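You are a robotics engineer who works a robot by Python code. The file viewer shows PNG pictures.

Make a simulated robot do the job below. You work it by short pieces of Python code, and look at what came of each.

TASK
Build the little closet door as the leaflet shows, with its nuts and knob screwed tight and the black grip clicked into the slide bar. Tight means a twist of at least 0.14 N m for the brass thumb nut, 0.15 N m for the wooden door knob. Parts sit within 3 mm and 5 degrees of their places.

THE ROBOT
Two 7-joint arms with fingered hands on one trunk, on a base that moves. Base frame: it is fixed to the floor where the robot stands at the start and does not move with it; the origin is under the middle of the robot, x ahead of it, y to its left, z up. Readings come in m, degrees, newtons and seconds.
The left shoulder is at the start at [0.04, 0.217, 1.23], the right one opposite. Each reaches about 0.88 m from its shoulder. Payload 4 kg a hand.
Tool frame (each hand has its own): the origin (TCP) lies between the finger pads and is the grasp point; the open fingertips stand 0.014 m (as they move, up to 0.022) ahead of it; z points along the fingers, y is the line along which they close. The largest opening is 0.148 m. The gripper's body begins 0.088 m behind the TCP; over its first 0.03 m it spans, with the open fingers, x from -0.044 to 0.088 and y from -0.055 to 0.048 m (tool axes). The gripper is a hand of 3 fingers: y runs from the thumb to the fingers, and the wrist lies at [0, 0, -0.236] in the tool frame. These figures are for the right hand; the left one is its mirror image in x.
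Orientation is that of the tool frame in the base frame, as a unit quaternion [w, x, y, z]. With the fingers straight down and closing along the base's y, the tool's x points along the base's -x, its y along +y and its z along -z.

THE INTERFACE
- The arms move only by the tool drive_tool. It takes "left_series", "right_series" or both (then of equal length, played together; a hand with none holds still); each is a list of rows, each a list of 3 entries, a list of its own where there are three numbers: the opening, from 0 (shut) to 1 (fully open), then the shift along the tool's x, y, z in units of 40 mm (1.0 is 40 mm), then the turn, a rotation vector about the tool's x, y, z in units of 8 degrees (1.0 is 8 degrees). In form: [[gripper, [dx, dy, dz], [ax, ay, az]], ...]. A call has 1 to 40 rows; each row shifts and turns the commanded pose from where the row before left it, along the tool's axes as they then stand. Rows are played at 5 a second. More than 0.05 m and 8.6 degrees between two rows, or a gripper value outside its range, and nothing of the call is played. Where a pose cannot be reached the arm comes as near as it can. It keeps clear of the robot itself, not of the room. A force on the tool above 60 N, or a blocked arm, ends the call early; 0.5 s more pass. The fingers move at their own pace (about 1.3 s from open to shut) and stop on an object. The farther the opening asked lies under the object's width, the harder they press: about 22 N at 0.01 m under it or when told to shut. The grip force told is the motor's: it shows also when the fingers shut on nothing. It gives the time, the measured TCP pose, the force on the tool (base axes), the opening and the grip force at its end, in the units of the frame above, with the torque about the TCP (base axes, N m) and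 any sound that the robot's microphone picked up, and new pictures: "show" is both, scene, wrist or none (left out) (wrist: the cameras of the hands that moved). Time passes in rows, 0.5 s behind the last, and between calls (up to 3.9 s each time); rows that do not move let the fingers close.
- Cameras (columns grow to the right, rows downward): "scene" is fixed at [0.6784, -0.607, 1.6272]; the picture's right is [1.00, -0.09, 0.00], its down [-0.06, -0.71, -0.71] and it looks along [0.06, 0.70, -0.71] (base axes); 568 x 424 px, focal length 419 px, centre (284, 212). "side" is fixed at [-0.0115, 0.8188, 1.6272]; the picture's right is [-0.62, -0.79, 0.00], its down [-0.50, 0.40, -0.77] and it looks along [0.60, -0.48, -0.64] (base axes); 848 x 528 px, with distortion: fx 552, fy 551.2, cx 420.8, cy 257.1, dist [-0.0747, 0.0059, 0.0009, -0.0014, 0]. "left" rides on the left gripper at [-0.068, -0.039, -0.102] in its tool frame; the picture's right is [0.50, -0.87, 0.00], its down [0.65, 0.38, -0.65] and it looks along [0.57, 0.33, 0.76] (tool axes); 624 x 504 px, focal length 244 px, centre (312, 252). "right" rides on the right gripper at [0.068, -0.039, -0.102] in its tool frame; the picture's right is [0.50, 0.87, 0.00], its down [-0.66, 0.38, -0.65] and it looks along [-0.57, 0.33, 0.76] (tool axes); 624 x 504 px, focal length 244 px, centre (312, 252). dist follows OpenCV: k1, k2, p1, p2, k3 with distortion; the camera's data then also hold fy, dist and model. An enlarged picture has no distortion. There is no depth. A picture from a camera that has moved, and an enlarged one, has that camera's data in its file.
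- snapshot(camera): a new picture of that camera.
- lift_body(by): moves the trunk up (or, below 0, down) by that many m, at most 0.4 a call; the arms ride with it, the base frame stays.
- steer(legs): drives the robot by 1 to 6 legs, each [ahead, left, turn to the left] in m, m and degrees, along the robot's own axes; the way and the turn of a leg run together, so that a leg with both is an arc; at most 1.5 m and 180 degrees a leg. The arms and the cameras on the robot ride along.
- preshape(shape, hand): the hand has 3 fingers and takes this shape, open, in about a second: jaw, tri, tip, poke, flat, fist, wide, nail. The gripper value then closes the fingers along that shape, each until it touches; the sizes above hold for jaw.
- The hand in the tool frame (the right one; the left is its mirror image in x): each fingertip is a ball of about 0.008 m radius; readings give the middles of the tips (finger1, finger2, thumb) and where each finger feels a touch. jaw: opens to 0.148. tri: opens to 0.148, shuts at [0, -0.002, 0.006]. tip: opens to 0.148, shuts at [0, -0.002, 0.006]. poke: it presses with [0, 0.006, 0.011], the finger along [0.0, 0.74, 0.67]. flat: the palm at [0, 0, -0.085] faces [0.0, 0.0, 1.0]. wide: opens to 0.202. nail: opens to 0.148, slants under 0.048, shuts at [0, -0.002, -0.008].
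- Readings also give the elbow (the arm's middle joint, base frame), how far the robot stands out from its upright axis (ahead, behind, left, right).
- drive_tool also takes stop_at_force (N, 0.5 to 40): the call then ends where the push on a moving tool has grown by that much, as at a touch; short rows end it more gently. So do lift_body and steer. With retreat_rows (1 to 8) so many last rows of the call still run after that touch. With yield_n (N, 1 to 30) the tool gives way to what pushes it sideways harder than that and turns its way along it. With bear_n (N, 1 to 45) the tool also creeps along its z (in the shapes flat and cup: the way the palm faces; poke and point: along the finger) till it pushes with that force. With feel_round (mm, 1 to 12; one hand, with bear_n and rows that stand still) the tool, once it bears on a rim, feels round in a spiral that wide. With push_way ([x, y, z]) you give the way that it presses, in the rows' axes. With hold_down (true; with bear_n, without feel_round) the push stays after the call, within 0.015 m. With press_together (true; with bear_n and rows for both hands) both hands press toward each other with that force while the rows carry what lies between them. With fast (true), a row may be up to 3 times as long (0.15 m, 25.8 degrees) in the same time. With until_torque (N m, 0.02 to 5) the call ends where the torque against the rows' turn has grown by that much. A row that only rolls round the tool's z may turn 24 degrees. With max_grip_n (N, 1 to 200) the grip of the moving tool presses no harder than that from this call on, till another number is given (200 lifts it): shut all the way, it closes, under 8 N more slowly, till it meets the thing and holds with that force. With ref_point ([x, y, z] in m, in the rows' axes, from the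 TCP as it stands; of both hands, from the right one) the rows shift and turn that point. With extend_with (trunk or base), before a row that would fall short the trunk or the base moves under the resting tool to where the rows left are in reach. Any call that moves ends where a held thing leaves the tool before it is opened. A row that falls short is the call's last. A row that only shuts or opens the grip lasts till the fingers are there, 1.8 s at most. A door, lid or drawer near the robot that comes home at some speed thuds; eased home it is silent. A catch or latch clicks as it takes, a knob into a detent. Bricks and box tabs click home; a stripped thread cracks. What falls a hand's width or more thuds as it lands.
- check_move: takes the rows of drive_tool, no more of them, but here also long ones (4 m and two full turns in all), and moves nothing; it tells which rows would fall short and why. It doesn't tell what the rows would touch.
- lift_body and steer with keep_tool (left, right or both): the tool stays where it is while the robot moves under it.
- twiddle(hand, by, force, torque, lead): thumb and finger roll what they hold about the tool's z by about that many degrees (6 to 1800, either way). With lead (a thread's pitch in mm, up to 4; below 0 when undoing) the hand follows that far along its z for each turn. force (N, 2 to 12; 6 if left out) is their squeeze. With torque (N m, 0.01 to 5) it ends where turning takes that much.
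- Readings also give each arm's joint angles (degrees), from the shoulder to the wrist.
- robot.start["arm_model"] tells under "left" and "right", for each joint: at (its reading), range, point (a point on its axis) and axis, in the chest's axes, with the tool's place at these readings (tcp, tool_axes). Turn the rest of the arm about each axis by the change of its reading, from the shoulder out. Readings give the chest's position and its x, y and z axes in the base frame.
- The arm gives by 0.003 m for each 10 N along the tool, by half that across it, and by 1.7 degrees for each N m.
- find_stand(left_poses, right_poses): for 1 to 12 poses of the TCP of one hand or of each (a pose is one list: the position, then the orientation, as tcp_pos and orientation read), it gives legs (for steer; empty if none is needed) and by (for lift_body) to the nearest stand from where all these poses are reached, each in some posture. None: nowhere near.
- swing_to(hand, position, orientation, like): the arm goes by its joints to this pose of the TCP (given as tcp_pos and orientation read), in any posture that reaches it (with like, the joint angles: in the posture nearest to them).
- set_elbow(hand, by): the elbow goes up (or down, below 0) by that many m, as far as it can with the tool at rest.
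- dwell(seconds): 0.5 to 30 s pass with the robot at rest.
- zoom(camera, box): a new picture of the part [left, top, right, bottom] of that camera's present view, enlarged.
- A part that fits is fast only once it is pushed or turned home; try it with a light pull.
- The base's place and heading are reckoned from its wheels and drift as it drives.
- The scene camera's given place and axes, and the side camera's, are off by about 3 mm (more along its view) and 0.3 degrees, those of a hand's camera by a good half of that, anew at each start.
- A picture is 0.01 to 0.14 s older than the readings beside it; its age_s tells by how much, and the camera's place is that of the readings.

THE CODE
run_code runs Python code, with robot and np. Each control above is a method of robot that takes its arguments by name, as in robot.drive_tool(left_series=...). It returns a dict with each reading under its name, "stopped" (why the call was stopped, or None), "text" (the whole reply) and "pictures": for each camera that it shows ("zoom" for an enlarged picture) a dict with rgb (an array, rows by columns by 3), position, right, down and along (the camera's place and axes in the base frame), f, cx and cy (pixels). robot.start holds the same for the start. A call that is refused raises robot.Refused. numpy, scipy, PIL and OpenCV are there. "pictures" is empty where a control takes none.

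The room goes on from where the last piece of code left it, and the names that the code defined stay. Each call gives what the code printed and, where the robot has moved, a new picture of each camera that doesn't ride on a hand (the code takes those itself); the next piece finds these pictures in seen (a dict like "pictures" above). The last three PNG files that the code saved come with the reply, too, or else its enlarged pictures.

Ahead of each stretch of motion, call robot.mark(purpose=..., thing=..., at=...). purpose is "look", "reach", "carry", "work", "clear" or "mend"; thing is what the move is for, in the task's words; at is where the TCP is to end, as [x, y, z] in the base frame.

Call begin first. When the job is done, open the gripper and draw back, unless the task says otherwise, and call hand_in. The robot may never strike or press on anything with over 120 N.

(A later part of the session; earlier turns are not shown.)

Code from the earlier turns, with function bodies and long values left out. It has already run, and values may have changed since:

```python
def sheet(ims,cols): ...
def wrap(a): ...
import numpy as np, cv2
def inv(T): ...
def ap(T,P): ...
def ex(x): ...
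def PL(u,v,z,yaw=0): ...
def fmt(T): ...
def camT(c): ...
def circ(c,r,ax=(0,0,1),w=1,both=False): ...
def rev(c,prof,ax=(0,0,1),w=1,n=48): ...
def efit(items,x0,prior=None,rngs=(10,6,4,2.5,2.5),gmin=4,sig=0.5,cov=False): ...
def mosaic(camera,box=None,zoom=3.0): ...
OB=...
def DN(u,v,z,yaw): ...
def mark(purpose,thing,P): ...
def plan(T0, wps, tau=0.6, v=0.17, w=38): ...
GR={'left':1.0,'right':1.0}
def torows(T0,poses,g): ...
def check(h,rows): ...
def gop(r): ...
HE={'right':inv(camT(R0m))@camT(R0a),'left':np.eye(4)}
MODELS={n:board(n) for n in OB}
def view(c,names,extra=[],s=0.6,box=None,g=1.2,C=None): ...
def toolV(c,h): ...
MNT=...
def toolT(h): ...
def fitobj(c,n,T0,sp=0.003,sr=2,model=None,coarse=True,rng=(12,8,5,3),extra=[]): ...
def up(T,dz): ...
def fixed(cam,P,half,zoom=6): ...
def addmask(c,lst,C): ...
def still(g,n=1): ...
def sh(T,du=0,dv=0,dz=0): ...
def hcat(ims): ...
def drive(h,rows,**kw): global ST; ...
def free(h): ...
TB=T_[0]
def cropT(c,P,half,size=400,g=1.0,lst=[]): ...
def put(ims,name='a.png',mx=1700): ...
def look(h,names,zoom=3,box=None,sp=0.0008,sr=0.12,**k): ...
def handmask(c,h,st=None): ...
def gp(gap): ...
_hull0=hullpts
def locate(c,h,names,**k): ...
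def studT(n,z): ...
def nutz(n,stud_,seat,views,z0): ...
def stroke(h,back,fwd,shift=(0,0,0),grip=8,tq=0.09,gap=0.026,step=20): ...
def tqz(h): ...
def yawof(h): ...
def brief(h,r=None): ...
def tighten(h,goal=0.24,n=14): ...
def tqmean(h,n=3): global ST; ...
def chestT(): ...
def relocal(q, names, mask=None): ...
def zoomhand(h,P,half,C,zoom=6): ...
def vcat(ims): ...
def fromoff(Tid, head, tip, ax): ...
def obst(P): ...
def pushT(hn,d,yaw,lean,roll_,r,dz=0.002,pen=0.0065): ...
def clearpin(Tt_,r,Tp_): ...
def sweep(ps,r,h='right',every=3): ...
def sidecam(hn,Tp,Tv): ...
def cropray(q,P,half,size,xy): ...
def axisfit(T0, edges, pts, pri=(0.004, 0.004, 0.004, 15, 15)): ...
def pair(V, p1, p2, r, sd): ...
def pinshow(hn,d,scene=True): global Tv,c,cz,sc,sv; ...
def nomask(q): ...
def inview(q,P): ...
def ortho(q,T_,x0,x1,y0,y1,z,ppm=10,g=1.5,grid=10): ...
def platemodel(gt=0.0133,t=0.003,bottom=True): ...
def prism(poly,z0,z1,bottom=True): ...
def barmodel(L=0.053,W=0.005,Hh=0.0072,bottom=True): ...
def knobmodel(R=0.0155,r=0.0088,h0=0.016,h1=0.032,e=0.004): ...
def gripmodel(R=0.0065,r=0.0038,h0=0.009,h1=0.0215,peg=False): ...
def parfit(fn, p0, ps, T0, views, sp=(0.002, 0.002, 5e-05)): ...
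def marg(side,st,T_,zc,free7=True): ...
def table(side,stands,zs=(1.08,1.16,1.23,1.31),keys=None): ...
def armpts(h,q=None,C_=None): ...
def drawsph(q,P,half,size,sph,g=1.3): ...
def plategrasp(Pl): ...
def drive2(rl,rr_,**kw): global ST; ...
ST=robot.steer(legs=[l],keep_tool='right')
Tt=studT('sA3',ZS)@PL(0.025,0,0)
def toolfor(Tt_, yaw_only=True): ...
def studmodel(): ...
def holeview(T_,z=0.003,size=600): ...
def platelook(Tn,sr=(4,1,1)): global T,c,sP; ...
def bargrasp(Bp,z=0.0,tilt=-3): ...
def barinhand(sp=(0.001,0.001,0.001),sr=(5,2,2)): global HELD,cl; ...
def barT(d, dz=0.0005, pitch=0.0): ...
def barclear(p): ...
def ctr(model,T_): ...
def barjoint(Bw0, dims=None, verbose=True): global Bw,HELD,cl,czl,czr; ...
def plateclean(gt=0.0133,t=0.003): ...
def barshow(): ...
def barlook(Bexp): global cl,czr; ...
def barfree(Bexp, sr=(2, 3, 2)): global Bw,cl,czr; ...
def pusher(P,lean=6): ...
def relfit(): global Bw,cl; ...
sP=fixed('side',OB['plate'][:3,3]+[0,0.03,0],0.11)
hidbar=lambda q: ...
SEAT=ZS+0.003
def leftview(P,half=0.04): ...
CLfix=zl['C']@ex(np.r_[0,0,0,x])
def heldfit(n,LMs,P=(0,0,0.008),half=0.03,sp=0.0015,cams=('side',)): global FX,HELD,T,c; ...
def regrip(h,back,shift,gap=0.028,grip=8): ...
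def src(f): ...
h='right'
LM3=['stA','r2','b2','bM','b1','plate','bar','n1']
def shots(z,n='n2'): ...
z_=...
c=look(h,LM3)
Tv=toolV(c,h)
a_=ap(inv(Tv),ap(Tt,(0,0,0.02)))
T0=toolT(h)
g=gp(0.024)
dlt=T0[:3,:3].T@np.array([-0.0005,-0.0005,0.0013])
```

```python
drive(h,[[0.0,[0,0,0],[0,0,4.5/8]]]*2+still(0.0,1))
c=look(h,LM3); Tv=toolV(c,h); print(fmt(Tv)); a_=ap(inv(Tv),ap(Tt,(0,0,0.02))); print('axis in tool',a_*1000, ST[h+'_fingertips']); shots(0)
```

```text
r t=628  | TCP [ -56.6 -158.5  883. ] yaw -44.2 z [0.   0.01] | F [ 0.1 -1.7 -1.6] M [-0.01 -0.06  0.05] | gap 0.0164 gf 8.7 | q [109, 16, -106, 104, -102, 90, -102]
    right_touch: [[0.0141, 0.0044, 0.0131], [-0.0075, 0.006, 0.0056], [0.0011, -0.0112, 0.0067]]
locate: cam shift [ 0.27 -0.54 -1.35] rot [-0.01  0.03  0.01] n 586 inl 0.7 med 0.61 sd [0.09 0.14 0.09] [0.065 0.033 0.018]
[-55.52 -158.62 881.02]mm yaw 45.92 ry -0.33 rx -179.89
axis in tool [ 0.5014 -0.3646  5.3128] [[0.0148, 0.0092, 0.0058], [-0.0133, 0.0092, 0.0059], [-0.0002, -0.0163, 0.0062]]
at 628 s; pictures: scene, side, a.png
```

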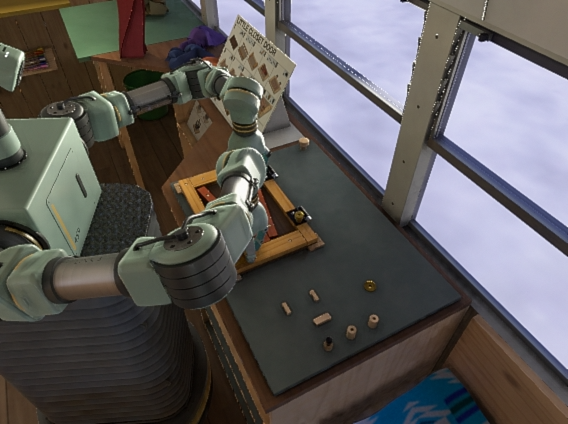

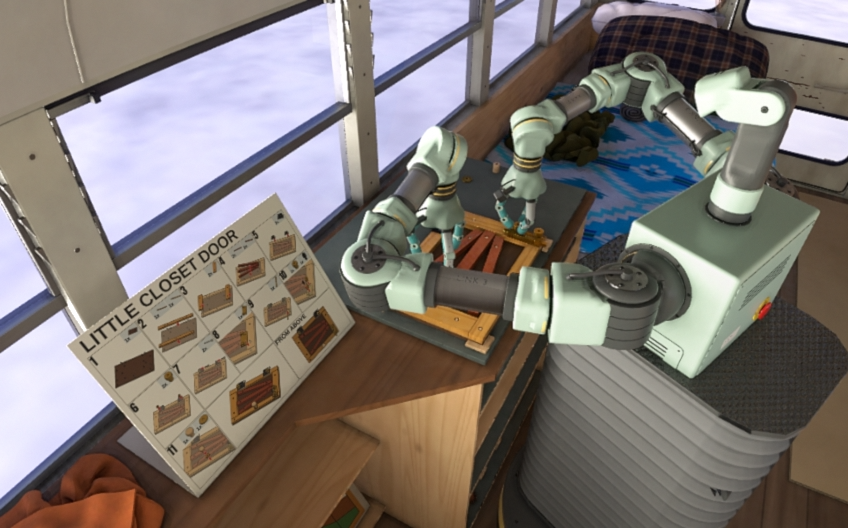

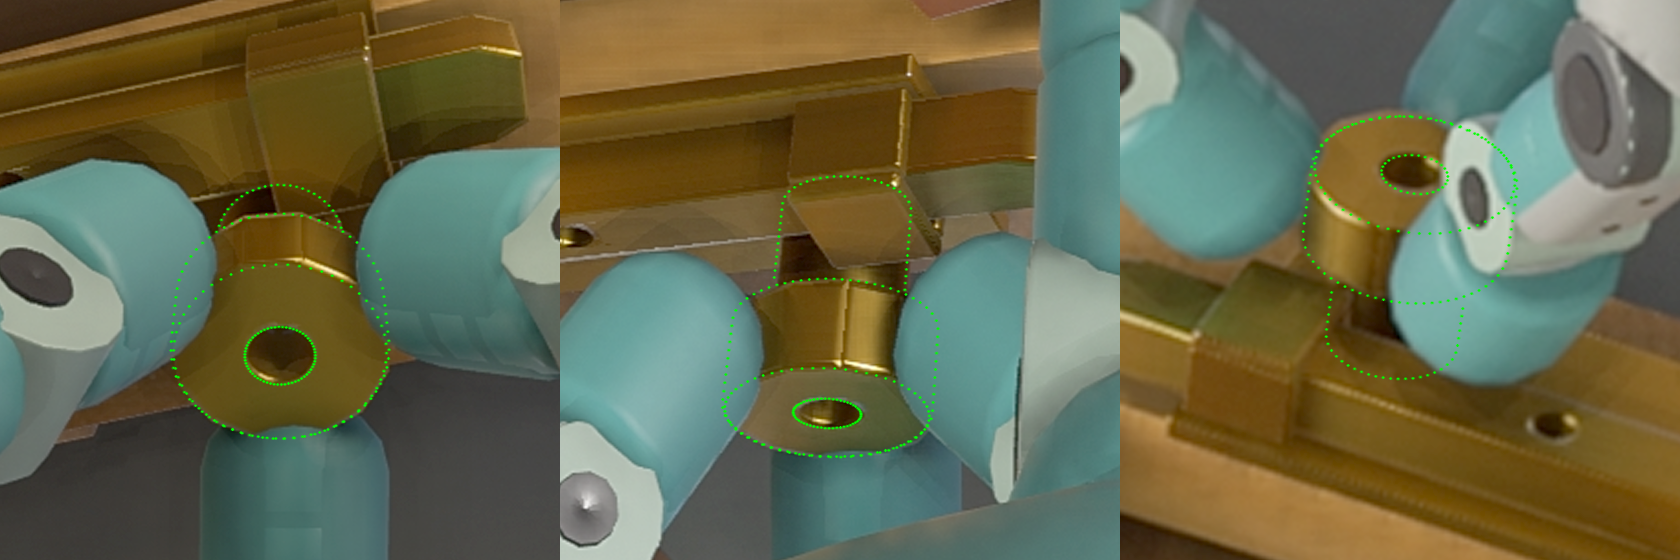

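```python
tighten(h,goal=0.235,n=9); print(tqmean(h)); brief(h)
c=look(h,LM3); Tv=toolV(c,h); print(fmt(Tv)); nutz('n2','sR2',SEAT,[leftview(ap(Tt,(0,0,0.012))),c],0); shots(0)
```

```text
r t=629  | TCP [ -56.6 -157.3  882.6] yaw -44.0 z [0.   0.01] | F [-2.9 -0.7 -2.3] M [-0.04 -0.01  0.11] | gap 0.0161 gf 21.8 | q [109, 15, -106, 104, -101, 90, -102]
    right_touch: [[0.0089, 0.0071, 0.0065], [-0.0085, 0.0028, 0.0051], [0.0011, -0.0091, 0.0057]]
r t=632  | TCP [ -54.5 -154.8  882.8] yaw -70.6 z [-0.  0.] | F [-1.6  1.3  0. ] M [-0.01  0.06  0.06] | gap 0.0168 gf 22.4 | q [108, 15, -104, 103, -103, 92, -76]
    right_touch: [[0.009, 0.0057, 0.0047], [-0.009, 0.007, 0.0058], [-0.0006, -0.0089, 0.0046]]
torque 0.05 0.11 -> 0.06 turned 26
torque samples [0.06 0.1  0.16 0.19]
0.12725943756959046
r t=633  | TCP [ -54.4 -154.7  882.9] yaw -70.5 z [-0.  0.] | F [0.8 2.4 0.1] M [-0.03  0.03  0.19] | gap 0.0161 gf 22.1 | q [108, 15, -104, 103, -103, 92, -76]
    right_touch: [[0.0082, 0.0068, 0.0048], [-0.0102, 0.0064, 0.0062], [-0.0011, -0.0086, 0.0047]]
locate: cam shift [-0.65 -0.41 -0.79] rot [-0.09 -0.02 -0.06] n 656 inl 0.7 med 0.53 sd [0.09 0.1  0.04] [0.043 0.032 0.018]
[-55.27 -156.04 881.60]mm yaw 19.42 ry 0.04 rx -179.86
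gap under n2 [(np.float64(-0.06), 38, 0.58), (np.float64(0.14), 45, 0.82)]
at 633 s; pictures: scene, side, a.png
```

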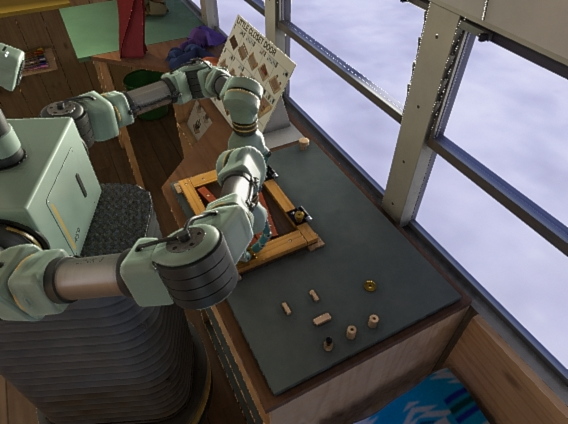

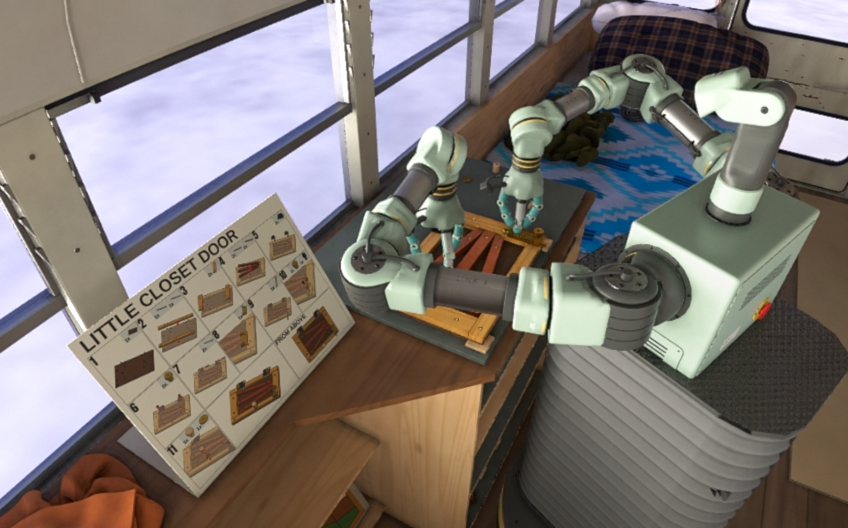

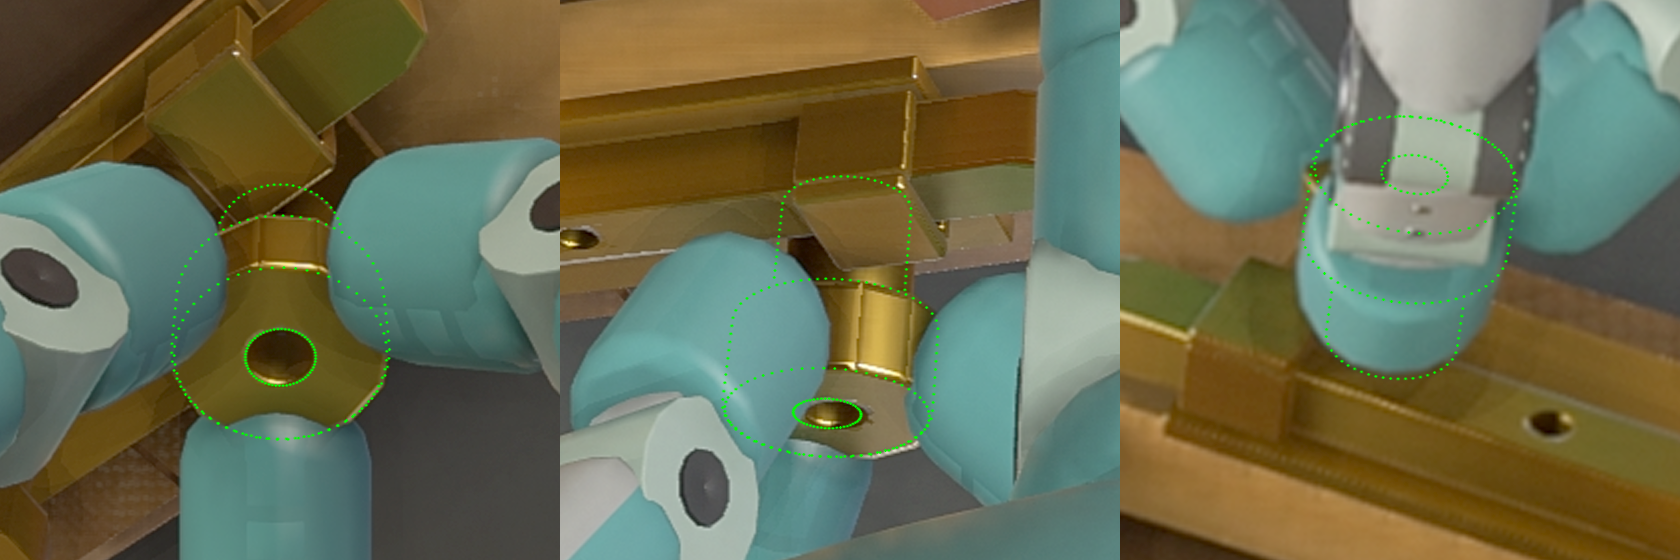

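```python
regrip(h,28,(0,0,0),gap=0.026,grip=200)
y0=yawof(h); t0=-tqz(h)
drive(h,[[0.0,[0,0,0],[0,0,3/8]]]*10,until_torque=0.235); print('turned %.0f'%wrap(y0-yawof(h)),'start torque',t0); print(tqmean(h,4)); brief(h)
c=look(h,LM3); Tv=toolV(c,h); print(fmt(Tv)); nutz('n2','sR2',SEAT,[leftview(ap(Tt,(0,0,0.012))),c],0); shots(0)
```

```text
r t=636  | TCP [ -56.5 -158.   882.6] yaw -43.2 z [0. 0.] | F [-1.1  0.3 -0.2] M [-0.01  0.01 -0.03] | gap 0.0152 gf 15.6 | q [109, 15, -106, 104, -101, 90, -103]
    right_touch: [[0.0106, 0.0057, 0.0061], [-0.0087, 0.0069, 0.006], [0.0011, -0.0088, 0.0061]]
r t=640  | TCP [ -54.5 -156.8  882.9] yaw -72.5 z [-0.    0.01] | F [ 0.9  3.9 -0.2] M [-0.06  0.04  0.15] | gap 0.0156 gf 21.7 | q [108, 16, -104, 103, -102, 92, -74]
    right_touch: [[0.0094, 0.0043, 0.0054], [-0.0087, 0.0069, 0.006], [-0.0012, -0.0092, 0.0042]]
turned 29 start torque -0.030017627244797614
torque samples [0.149 0.17  0.19  0.17  0.19 ]
0.1738624099680945
r t=642  | TCP [ -54.6 -156.8  883.1] yaw -72.7 z [0.   0.01] | F [2.6 2.6 0.2] M [-0.01  0.    0.19] | gap 0.0158 gf 22.1 | q [108, 16, -104, 103, -102, 92, -74]
    right_touch: [[0.0071, 0.0066, 0.0043], [-0.0126, 0.0054, 0.0059], [-0.0009, -0.0088, 0.0053]]
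locate: cam shift [ 1.46  0.18 -1.64] rot [-0.06  0.05  0.16] n 649 inl 0.72 med 0.55 sd [0.09 0.1  0.05] [0.042 0.033 0.018]
[-53.47 -156.07 882.21]mm yaw 17.56 ry -0.14 rx -179.51
gap under n2 [(np.float64(0.42), 51, 0.53), (np.float64(0.06), 42, 0.69)]
at 642 s; pictures: scene, side, a.png
```

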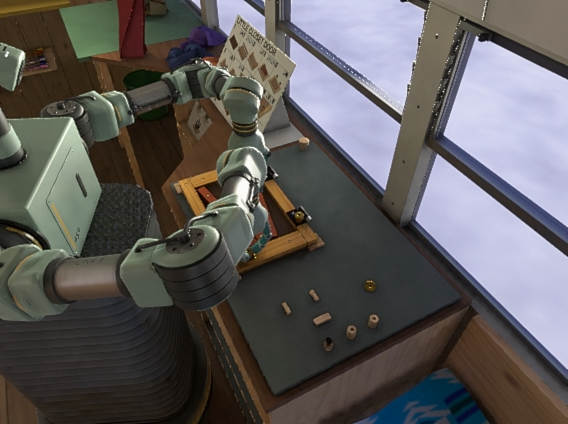

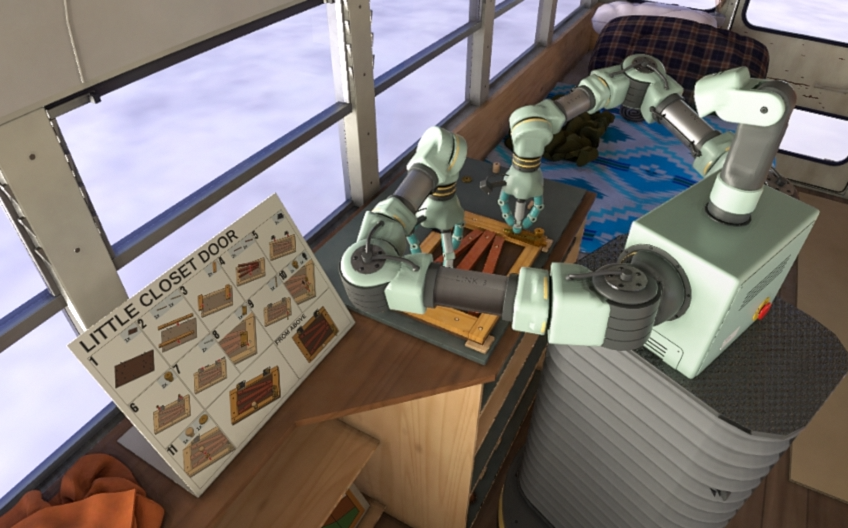

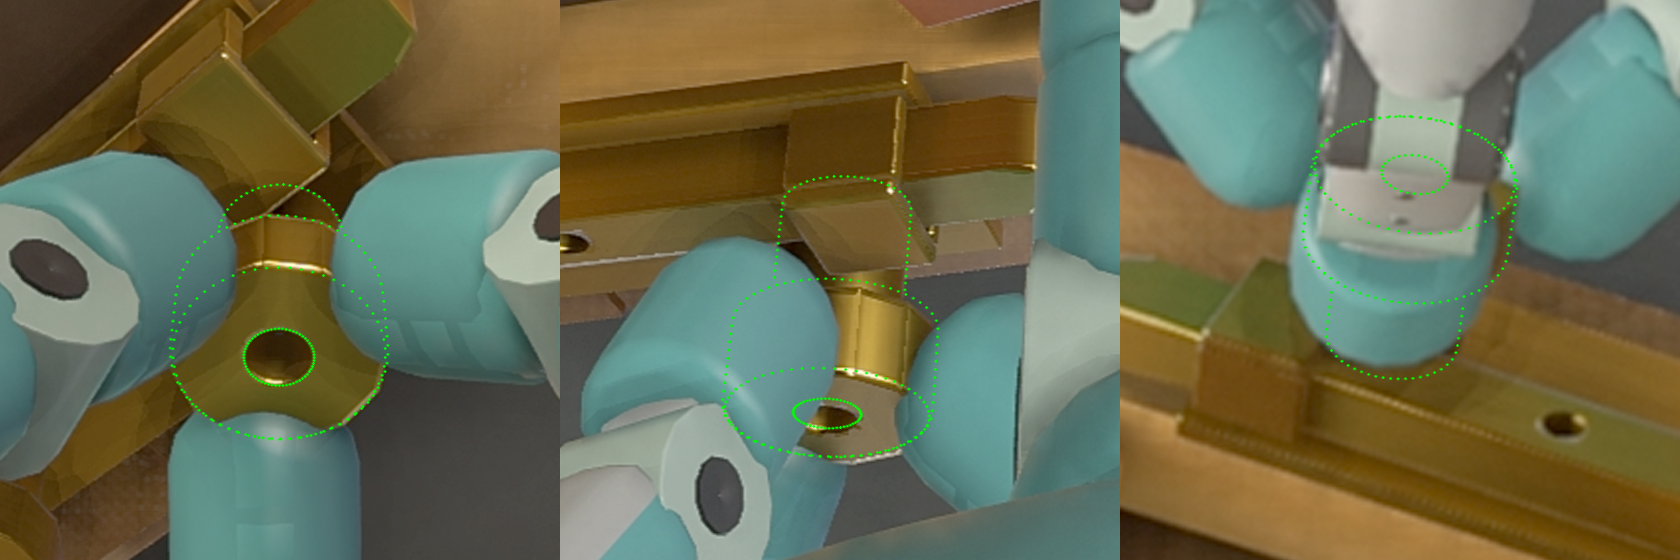

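```python
y0=yawof(h)
drive(h,[[0.0,[0,0,0],[0,0,2.5/8]]]*5,until_torque=0.07); print('turned %.0f'%wrap(y0-yawof(h))); print(tqmean(h,4)); brief(h)
c=look(h,LM3); Tv=toolV(c,h); print(fmt(Tv)); shots(0)
```

```text
r t=643  | TCP [ -54.6 -156.9  883.4] yaw -85.2 z [0.   0.01] | F [0.8 2.6 0.8] M [-0.01  0.03  0.24] | gap 0.0157 gf 22.0 | q [107, 16, -104, 103, -103, 92, -62]
    right_touch: [[0.0076, 0.0057, 0.005], [-0.0109, 0.007, 0.0065], [-0.0013, -0.0081, 0.0047]]
turned 13
torque samples [0.24 0.25 0.23 0.25 0.24]
0.24187623256171925
r t=645  | TCP [ -54.5 -157.1  883.3] yaw -85.2 z [0.   0.01] | F [2.3 3.5 1.1] M [-0.02  0.01  0.24] | gap 0.0155 gf 22.2 | q [107, 16, -104, 103, -103, 92, -62]
    right_touch: [[0.008, 0.0068, 0.0055], [-0.0118, 0.0061, 0.006], [-0.0007, -0.0091, 0.0055]]
locate: cam shift [ 1.15  0.78 -1.04] rot [-0.08 -0.05  0.24] n 693 inl 0.73 med 0.51 sd [0.1  0.09 0.04] [0.036 0.036 0.019]
[-53.31 -156.40 882.49]mm yaw 4.99 ry -0.12 rx -179.61
at 645 s; pictures: scene, side, a.png
```

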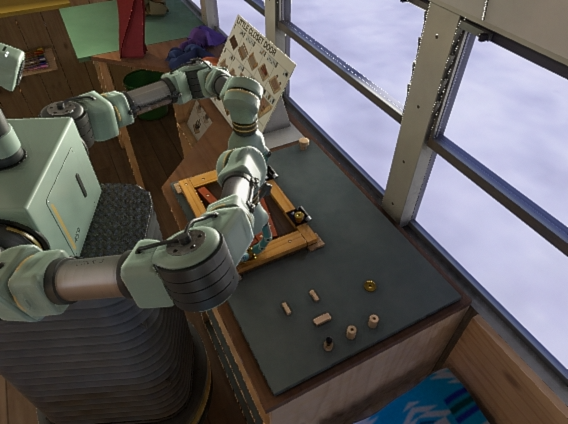

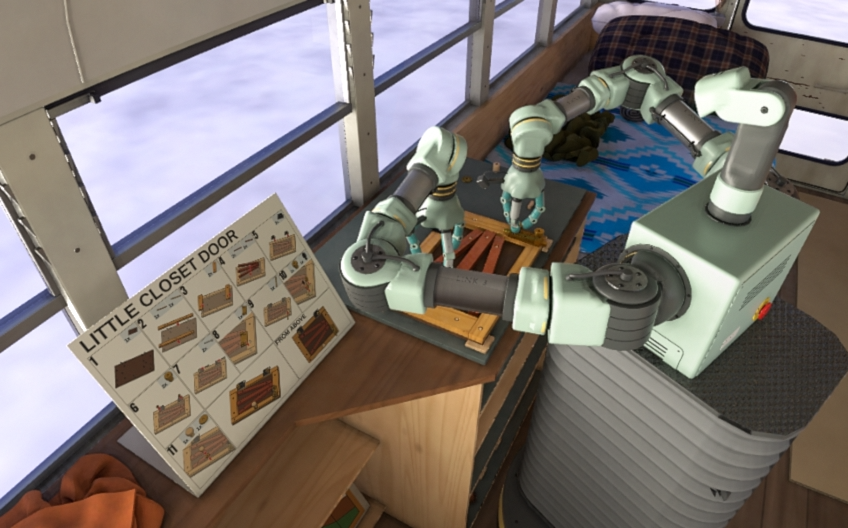

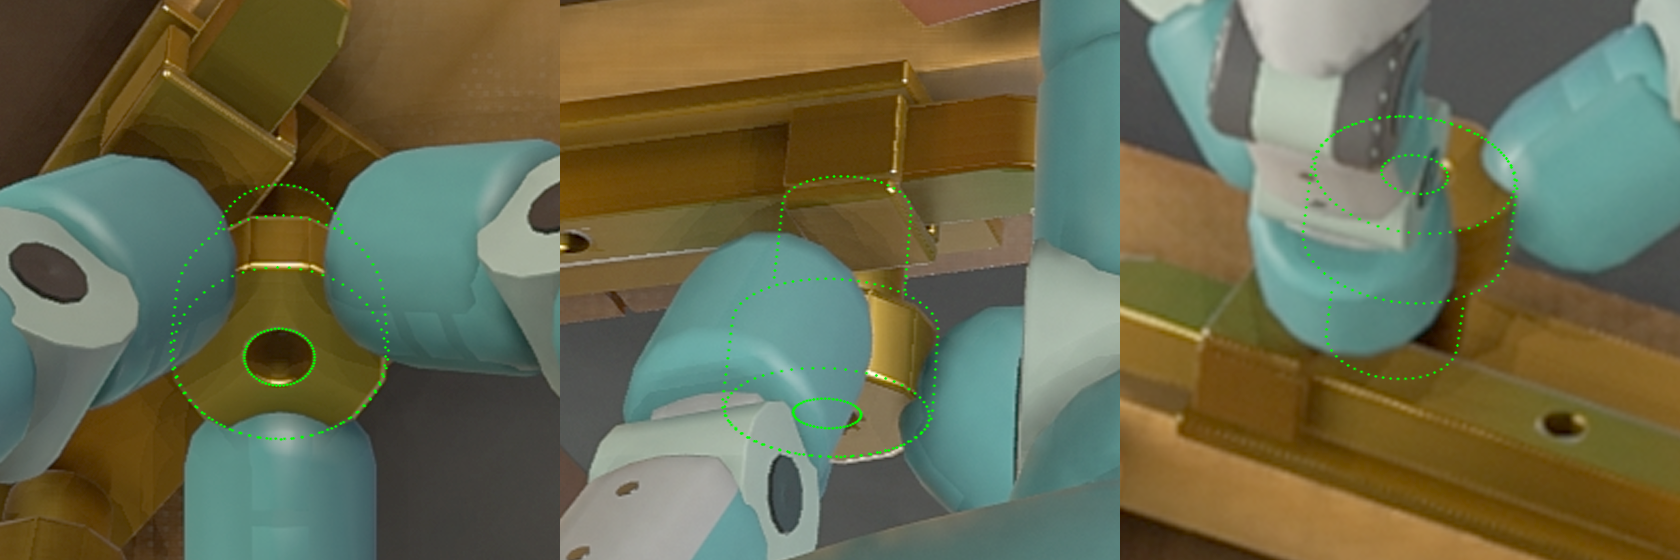

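```python
OB['n2']=studT('sR2',SEAT)
free(h); T0=toolT(h); g=gop(0.021)
ug,vg=OB['grip'][:2,3]; Tg=DN(ug-0.001,vg,0.8613,210)
mark('clear','brass thumb nut',up(T0,0.035)[:3,3])
drive(h,[[g,[0,0,-0.0008/0.04],[0,0,0]]],max_grip_n=7)
free(h); T0=toolT(h)
ps=plan(T0,[(up(T0,0.035),0.07),DN(ug-0.008,vg+0.025,0.92,215),(up(Tg,0.024),0.07)]); rows=torows(T0,ps,g); k=check(h,rows); assert 'every row is in reach' in k['text']
mark('reach','black grip',Tg[:3,3]); drive(h,rows)
c=look(h,['hold1','hold2','r2','stB'])
Tn=fitobj(c,'grip',OB['grip'],(0.002,0.002,0.0005),(0.5,0.5,0.01))
print('tool by vision',fmt(toolV(c,h)),' by joints',fmt(toolT(h)))
q=fixed('scene',ap(Tn,(0,0,0.012)),0.04)
put([view(c,['hold1','hold2','r2','stB'],[(MODELS['grip'],Tn)],0.4),cropT(nomask(c),ap(Tn,(0,0,0.011)),0.025,550,1.8,[(MODELS['grip'],Tn)]),cropT(q,ap(Tn,(0,0,0.011)),0.03,500,1.8,[(MODELS['grip'],Tn)])])
```

```text
r t=647  | TCP [ -55.6 -157.8  884.4] yaw -85.7 z [0.   0.01] | F [ 0.2  0.1 -0.3] M [0.02 0.01 0.  ] | gap 0.0253 gf 0.0 | q [107, 16, -104, 103, -103, 93, -61]
check: every row is in reach
right fingertips at the last pose, as now bent (base frame): [[0.814, -0.232, 0.879], [0.785, -0.211, 0.879], [0.817, -0.198, 0.879]]
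r t=651  | TCP [  -1.7 -425.9  882.7] yaw -149.9 z [-0.  0.] | F [ 0.3 -0.   0.1] M [-0.03  0.02  0.02] | gap 0.0253 gf 0.1 | q [106, 31, -111, 71, -103, 99, -48]
locate: cam shift [ 1.56  0.28 -0.06] rot [-0.   -0.08  0.12] n 215 inl 0.85 med 0.26 sd [0.12 0.14 0.14] [0.061 0.046 0.033]
grip [-0.28 -425.14 840.42]mm yaw 0.00 ry -0.53 rx -0.26 n 70 inl 0.93 med 0.34 sd [0.2  0.15 0.39] [0.35 0.37 0.01]
tool by vision [-0.17 -425.55 882.44]mm yaw -59.86 ry 0.09 rx 179.91  by joints [-1.79 -425.68 882.60]mm yaw -59.98 ry 0.13 rx 179.84
at 651 s; pictures: scene, side, a.png
```

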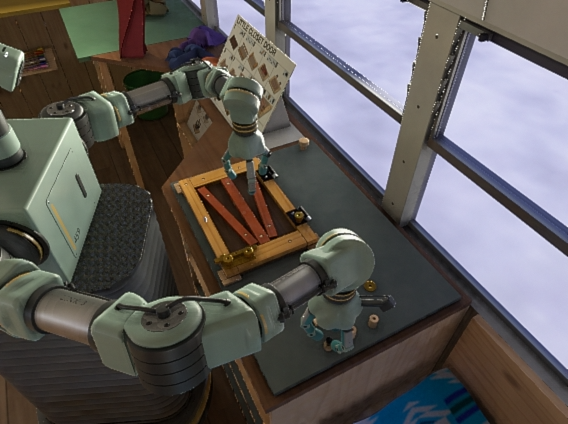

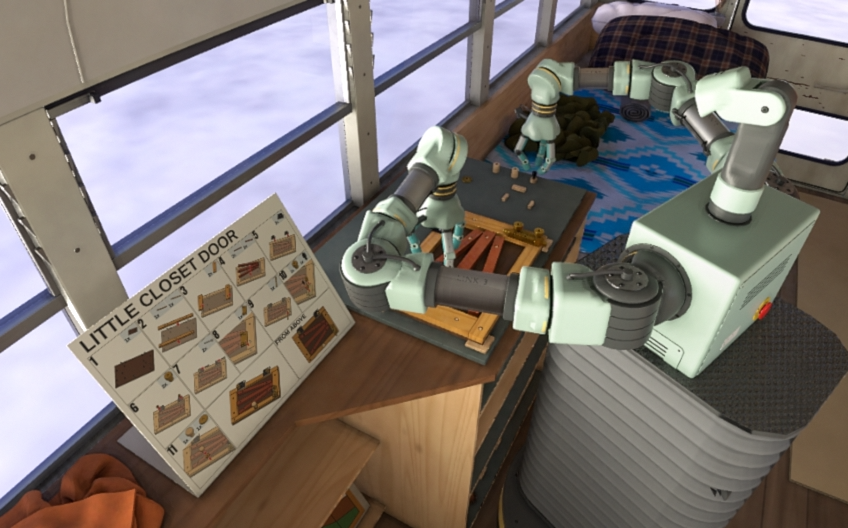

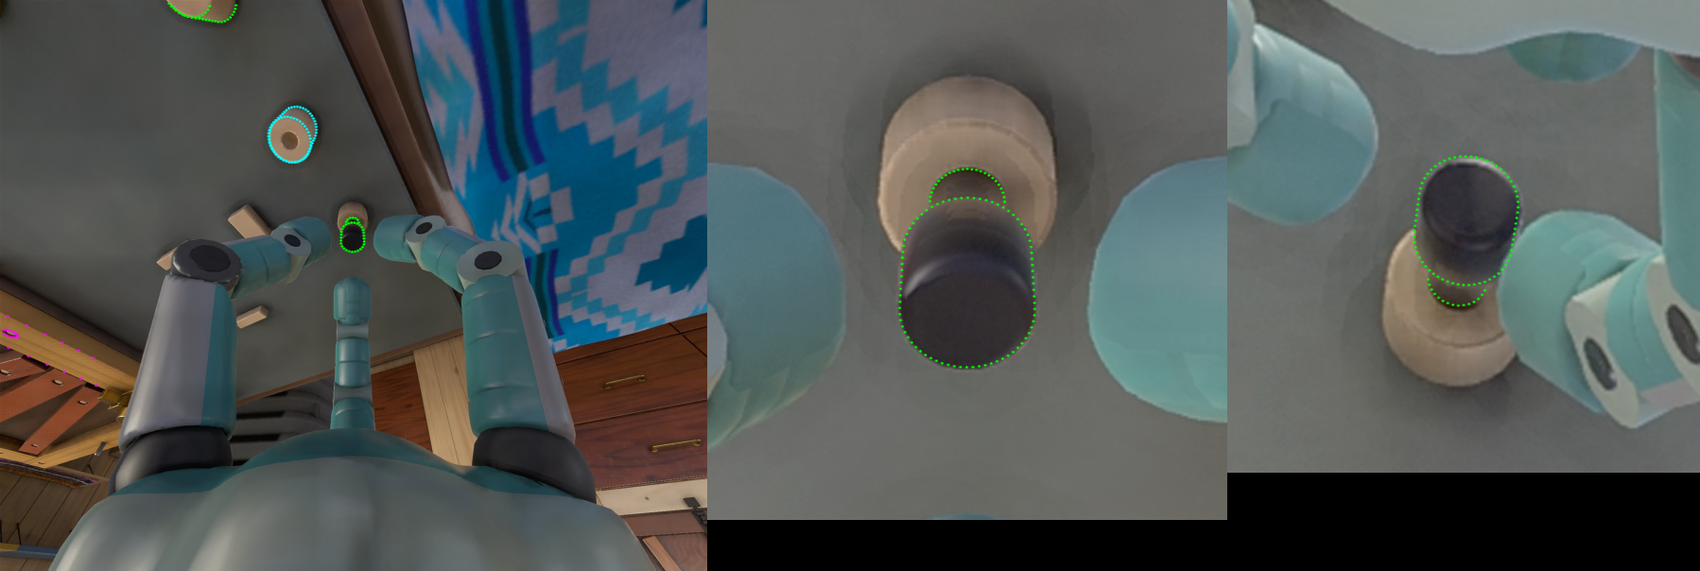

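```python
c_g=c; Tgrip=Tn
P=ap(OB['bar'],(0,0,0.007))
qL=zoomhand('left',P,0.07,CLfix); qS=fixed('side',P,0.075); qS['C']=sP['C']; qC=fixed('scene',P,0.075)
names=['plate','bar','n1','n2']
put(vcat([view(qL,names,s=1400/qL['rgb'].shape[1],g=1.5),hcat([view(qS,names,s=700/qS['rgb'].shape[1],g=1.5),view(qC,names,s=700/qC['rgb'].shape[1],g=1.5)])]))
for n in ('bar','n1','n2'):
    fitobj(qL,n,OB[n],(0.002,0.002,0.0002),(0.01,0.01,1 if n=='bar' else 0.01),coarse=False)
    fitobj(qS,n,OB[n],(0.002,0.002,0.0002),(0.01,0.01,1 if n=='bar' else 0.01),coarse=False)
    fitobj(qC,n,OB[n],(0.002,0.002,0.0002),(0.01,0.01,1 if n=='bar' else 0.01),coarse=False)
```

```text
bar [-81.02 -142.84 855.80]mm yaw 178.31 ry 0.01 rx 0.00 n 128 inl 0.8 med 0.43 sd [0.18 0.33 0.18] [0.01 0.01 0.12]
bar [-79.93 -142.53 855.72]mm yaw 178.30 ry 0.01 rx 0.00 n 94 inl 0.69 med 0.72 sd [0.14 0.28 0.2 ] [0.01 0.01 0.2 ]
bar [-80.34 -141.10 855.70]mm yaw 178.44 ry 0.01 rx 0.00 n 88 inl 0.69 med 0.64 sd [0.12 0.18 0.2 ] [0.01 0.01 0.18]
n1 [-105.74 -158.51 855.91]mm yaw -0.02 ry 0.00 rx -0.00 n 190 inl 0.66 med 0.78 sd [0.22 0.37 0.17] [0.01 0.01 0.01]
n1 [-105.44 -159.34 855.74]mm yaw -0.02 ry -0.00 rx -0.00 n 125 inl 0.76 med 0.41 sd [0.1  0.29 0.2 ] [0.01 0.01 0.01]
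n1 [-105.72 -157.62 855.73]mm yaw -0.02 ry -0.00 rx 0.00 n 130 inl 0.62 med 0.8 sd [0.09 0.18 0.2 ] [0.01 0.01 0.01]
n2 [-55.60 -158.77 855.81]mm yaw -0.02 ry 0.00 rx -0.00 n 197 inl 0.77 med 0.51 sd [0.15 0.35 0.16] [0.01 0.01 0.01]
n2 [-55.29 -159.50 855.74]mm yaw -0.02 ry -0.00 rx -0.00 n 126 inl 0.67 med 0.54 sd [0.12 0.29 0.2 ] [0.01 0.01 0.01]
n2 [-55.71 -157.72 855.73]mm yaw -0.02 ry -0.00 rx 0.00 n 128 inl 0.65 med 0.55 sd [0.1  0.18 0.2 ] [0.01 0.01 0.01]
at 651 s; pictures: a.png
```

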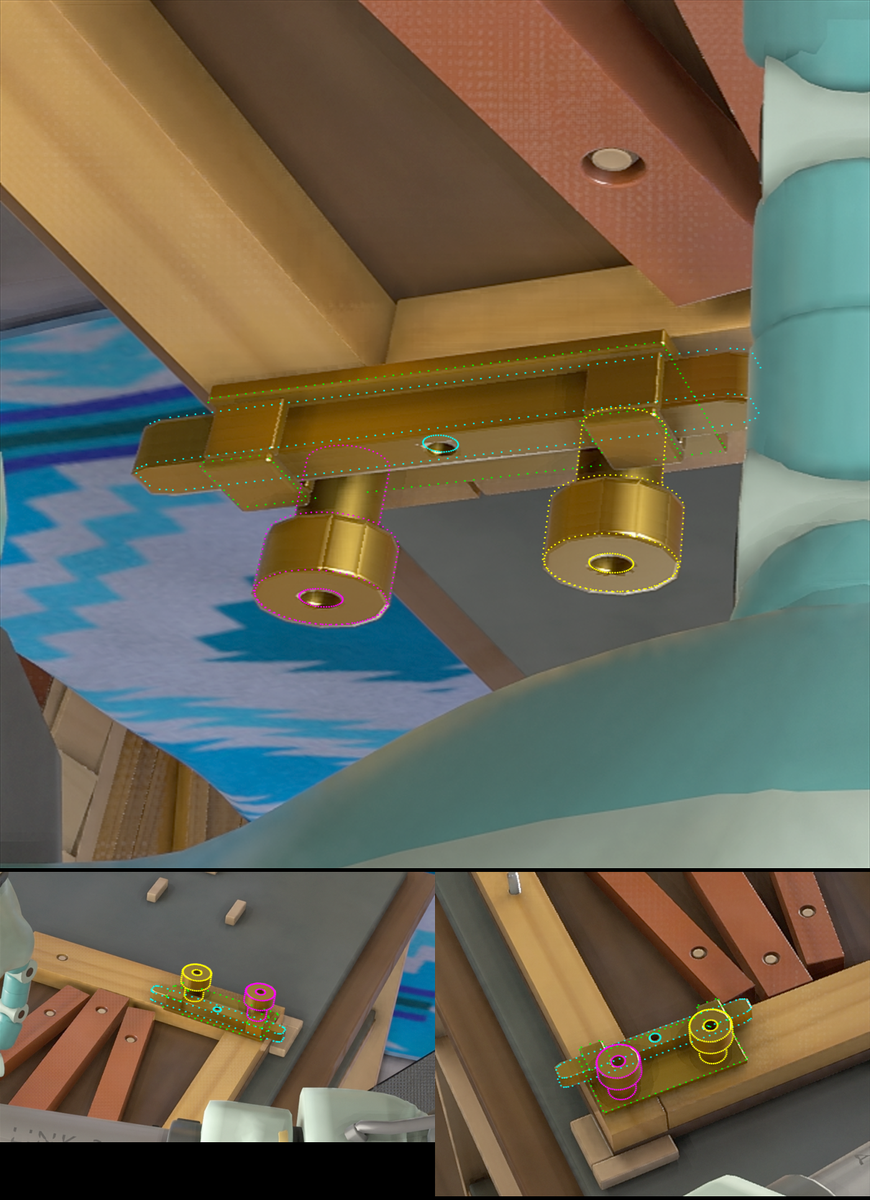

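```python
OB['bar']=PL(-0.0805,-0.1414,0.8557,178.35)
qL=relocal(qL,['bar','n1','n2']); CLfix=qL['C']; qS=relocal(qS,['bar','n1','n2']); sP['C']=qS['C']; qC=relocal(qC,['bar','n1','n2']); CSP=qC['C']
c=c_g; free(h); T0=toolV(c,h); Tg=DN(Tgrip[0,3],Tgrip[1,3],Tgrip[2,3]+0.0165+0.0058,210)
mark('reach','black grip',Tg[:3,3])
drive(h,torows(T0,plan(T0,[(Tg,0.05)],tau=0.4),GR[h])+still(0.0,2),max_grip_n=8); print(ST[h+'_fingertips'])
c=look(h,['hold1','hold2','r2','stB']); Tn=fitobj(c,'grip',Tgrip,(0.001,0.001,0.0005),(2,2,0.01),coarse=False); HELD=inv(toolV(c,h))@Tn; print(fmt(HELD))
q=fixed('scene',ap(Tn,(0,0,0.012)),0.04)
put([cropT(nomask(c),ap(Tn,(0,0,0.011)),0.025,550,1.8,[(MODELS['grip'],Tn)]),cropT(q,ap(Tn,(0,0,0.011)),0.03,550,1.8,[(MODELS['grip'],Tn)])])
```

```text
relocal mrad [ 1.3  -0.29 -0.  ] 512 0.73 0.59
relocal mrad [-0.71 -0.35 -0.36] 340 0.73 0.48
relocal mrad [-0.13  0.33 -0.2 ] 346 0.66 0.69
r t=653  | TCP [  -1.9 -426.2  862.5] yaw -149.9 z [-0.  0.] | F [-0.1  0.   0.7] M [ 0.01 -0.    0.01] | gap 0.0077 gf 5.9 | q [104, 31, -111, 71, -104, 97, -46]
    right_touch: [[0.005, 0.0026, 0.0062], [-0.0053, 0.0034, 0.0076], [0.0, -0.0066, 0.0061]]
[[0.0112, 0.0053, 0.0058], [-0.0099, 0.0059, 0.0055], [0.0, -0.0122, 0.0066]]
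locate: cam shift [ 1.35 -0.83 -0.04] rot [-0.13 -0.03  0.1 ] n 195 inl 0.83 med 0.31 sd [0.12 0.12 0.14] [0.06  0.066 0.046]
grip [-0.09 -425.71 840.35]mm yaw 0.00 ry -0.51 rx -0.17 n 5 inl 1.0 med 0.06 sd [0.32 0.36 0.48] [1.99 1.99 0.01]
[-0.35 0.21 22.13]mm yaw -59.90 ry 0.57 rx 179.82
at 653 s; pictures: scene, side, a.png
```

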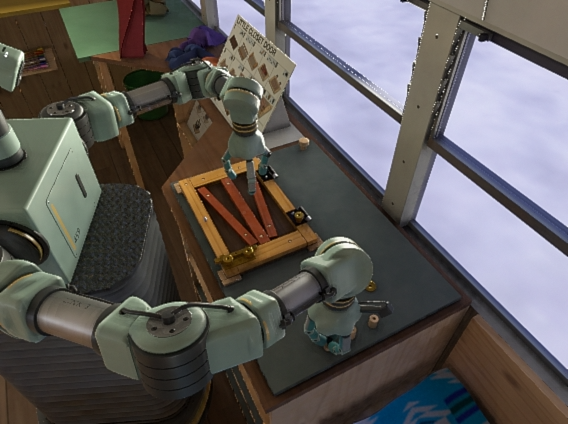

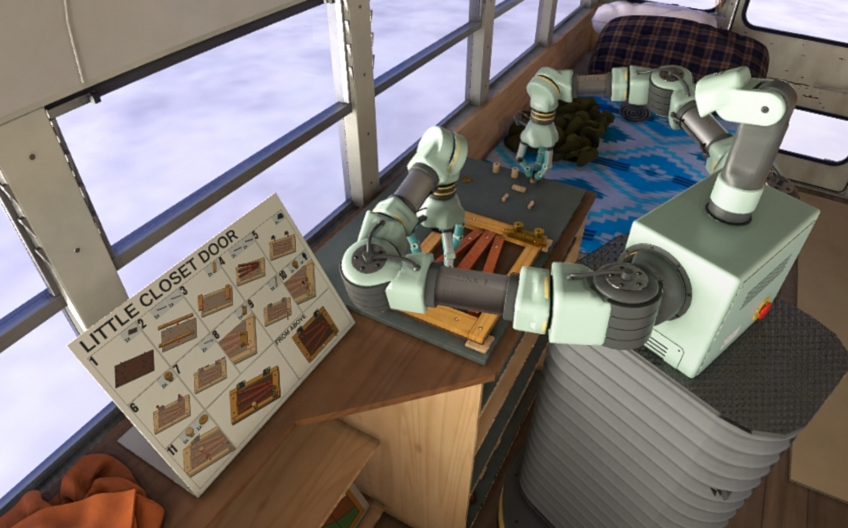

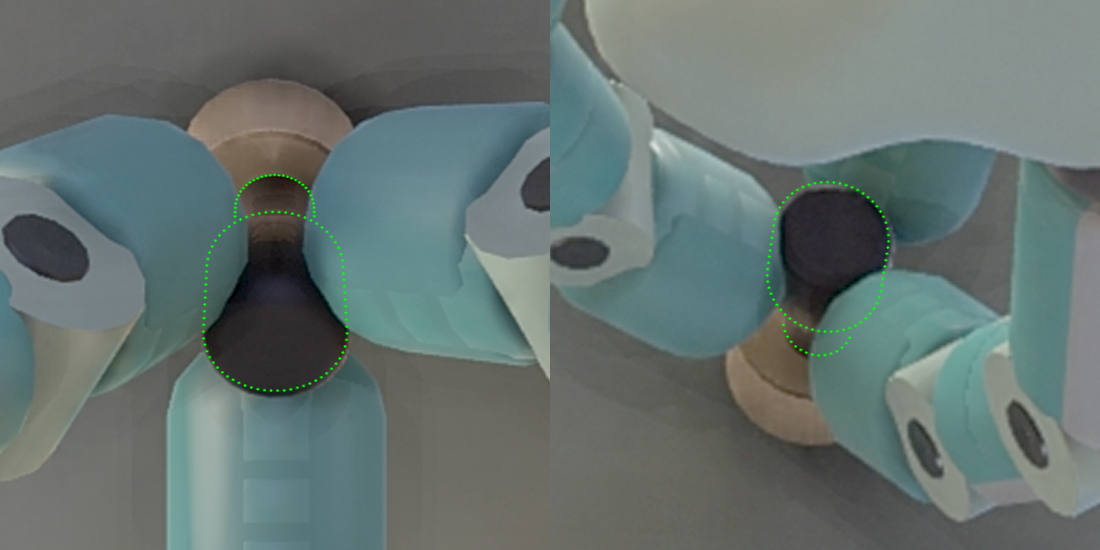

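```python
free(h); T0=toolT(h); Tt=OB['bar']@PL(0,0,0.0074); Tg=DN(0,0,0,208.5); Tg[:3,3]=Tt[:3,3]-Tg[:3,:3]@HELD[:3,3]
ps=plan(T0,[(up(T0,0.018),0.04),(sh(T0,-0.005,0.02,0.062),0.12),sh(Tg,0.0,-0.005,0.04),(up(Tg,0.0135),0.06)]); rows=torows(T0,ps,0.0); k=check(h,rows); assert 'every row is in reach' in k['text']
mark('carry','black grip',Tg[:3,3]); drive(h,rows,max_grip_n=200); print(ST[h+'_fingertips'])
LM3=['stA','r2','b2','bM','b1','plate','bar','n1','n2']
c=mosaic(h,None,3); handmask(c,h); C0=TB@camT(c)@HE[h]; T0=C0@inv(MNT[h]@HE[h])@HELD
cm=addmask(c,[(MODELS['grip'],T0)],C0); locate(cm,h,LM3,sp=0.0008,sr=0.12,coarse=False); c['C']=cm['C']; T=toolV(c,h)@HELD
qL=leftview(ap(T,(0,0,0.0))); qS=fixed('side',ap(T,(0,0,0)),0.035); qS['C']=sP['C']; qC=fixed('scene',ap(T,(0,0,0)),0.035); qC['C']=CSP
print(fmt(T))
put(sheet([cropT(nomask(q),ap(T,(0,0,0.002)),0.025,600,1.7,[(MODELS['grip'],T),(MODELS['bar'],OB['bar'])]) for q in (c,qL,qS,qC)],2))
```

```text
check: every row is in reach
right fingertips at the last pose, as now bent (base frame): [[0.627, 0.005, 0.894], [0.611, 0.018, 0.894], [0.63, 0.026, 0.894]]
r t=657  | TCP [ -80.2 -142.3  898.9] yaw -151.5 z [ 0. -0.] | F [ 0.3 -0.4 -1.6] M [-0.02 -0.03  0.02] | gap 0.0081 gf 15.4 | q [107, 16, -99, 109, -106, 98, 9]
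    right_touch: [[0.0046, 0.0027, 0.0061], [-0.0061, 0.0034, 0.006], [0.0003, -0.0063, 0.0058]]
[[0.0098, 0.0043, 0.0049], [-0.01, 0.0052, 0.006], [0.0001, -0.011, 0.0042]]
locate: cam shift [ 0.39 -0.12 -0.13] rot [-0.07 -0.09  0.23] n 545 inl 0.57 med 0.83 sd [0.13 0.13 0.14] [0.059 0.039 0.033]
[-79.65 -141.70 877.55]mm yaw -1.41 ry -0.90 rx -0.38
at 657 s; pictures: scene, side, a.png
```

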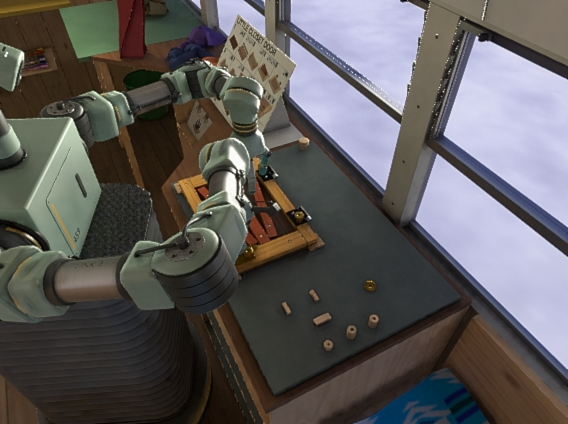

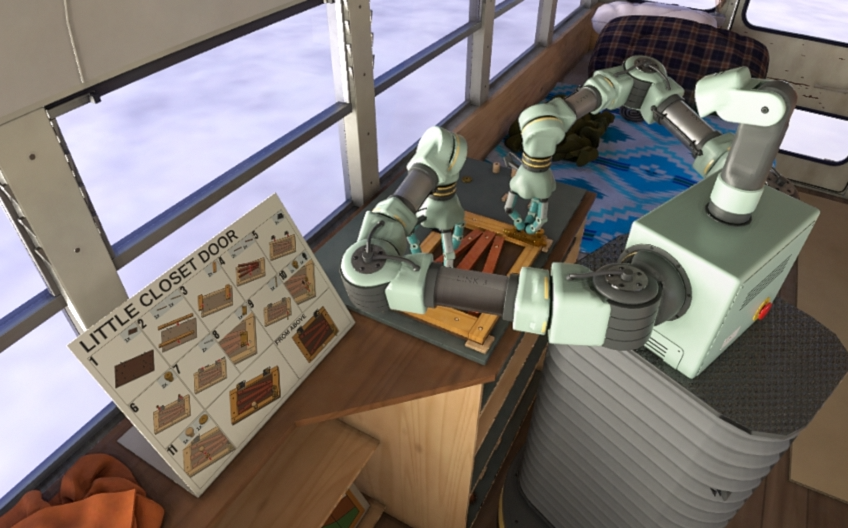

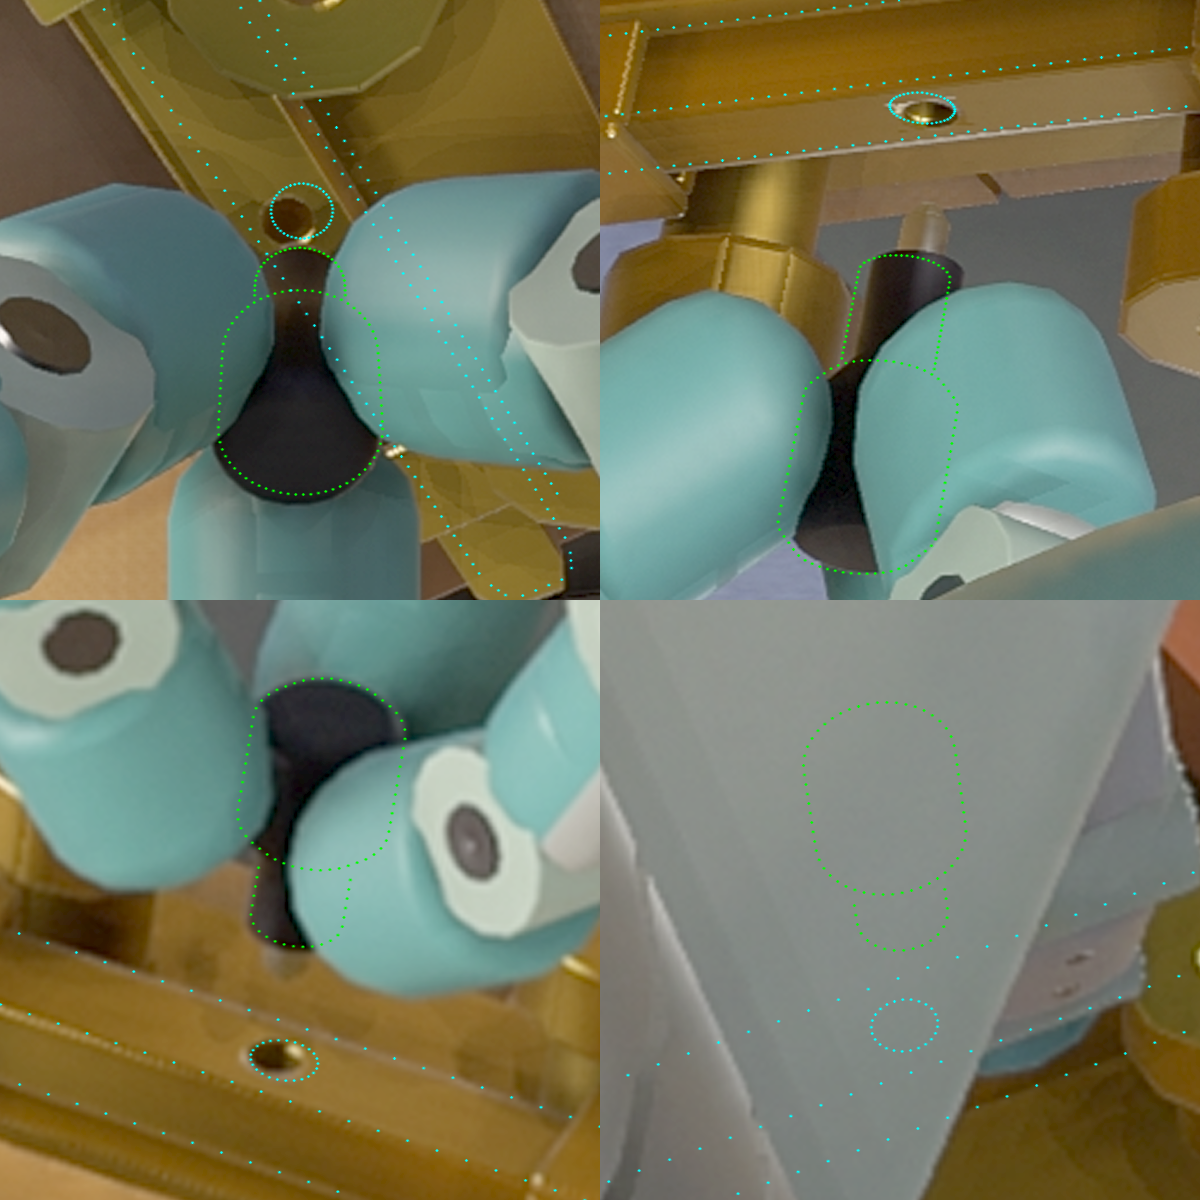

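```python
Th=OB['bar']@PL(0,0,0.0074)
def onhole(q,r=0.0024,dx=(0,0)):
    d=nomask(q); M=[circ((0,0,0),r)]
    x,info=efit([(d,M,lambda x: inv(q['C']@ex(np.r_[0,0,0,x[0],x[1],0]))@Th)],np.array(dx,float),lambda x: x/0.02,(12,8,5,3,2))
    o=dict(q); o['C']=q['C']@ex(np.r_[0,0,0,x[0],x[1],0]); print(np.round(x*1000,2),info['n'],info['inl'],info['med']); return o
c6=zoomhand('right',ap(T,(0,0,0)),0.03,c['C']); 
V=[onhole(c6),onhole(qL),onhole(qS)]
GM=gripmodel()+[('hid',rev((0,0,0),[(0.0011,-0.0061),(0.002,-0.0046),(0.002,0)]),[_hull0([rev((0,0,0),[(0.0038,0),(0.0038,0.009)])])])]
put(sheet([cropT(nomask(q),ap(Th,(0,0,0.0)),0.006,560,1.7,[([circ((0,0,0),0.0024)],Th)]) for q in V]+[cropT(nomask(q),ap(T,(0,0,0.006)),0.018,560,1.9,[(GM,T)]) for q in V],3))
```

```text
[6.63 7.91] 39 0.79 0.22
[ 2.12 -2.09] 19 0.95 0.44
[-0.38  0.37] 16 1.0 0.38
at 657 s; pictures: a.png
```

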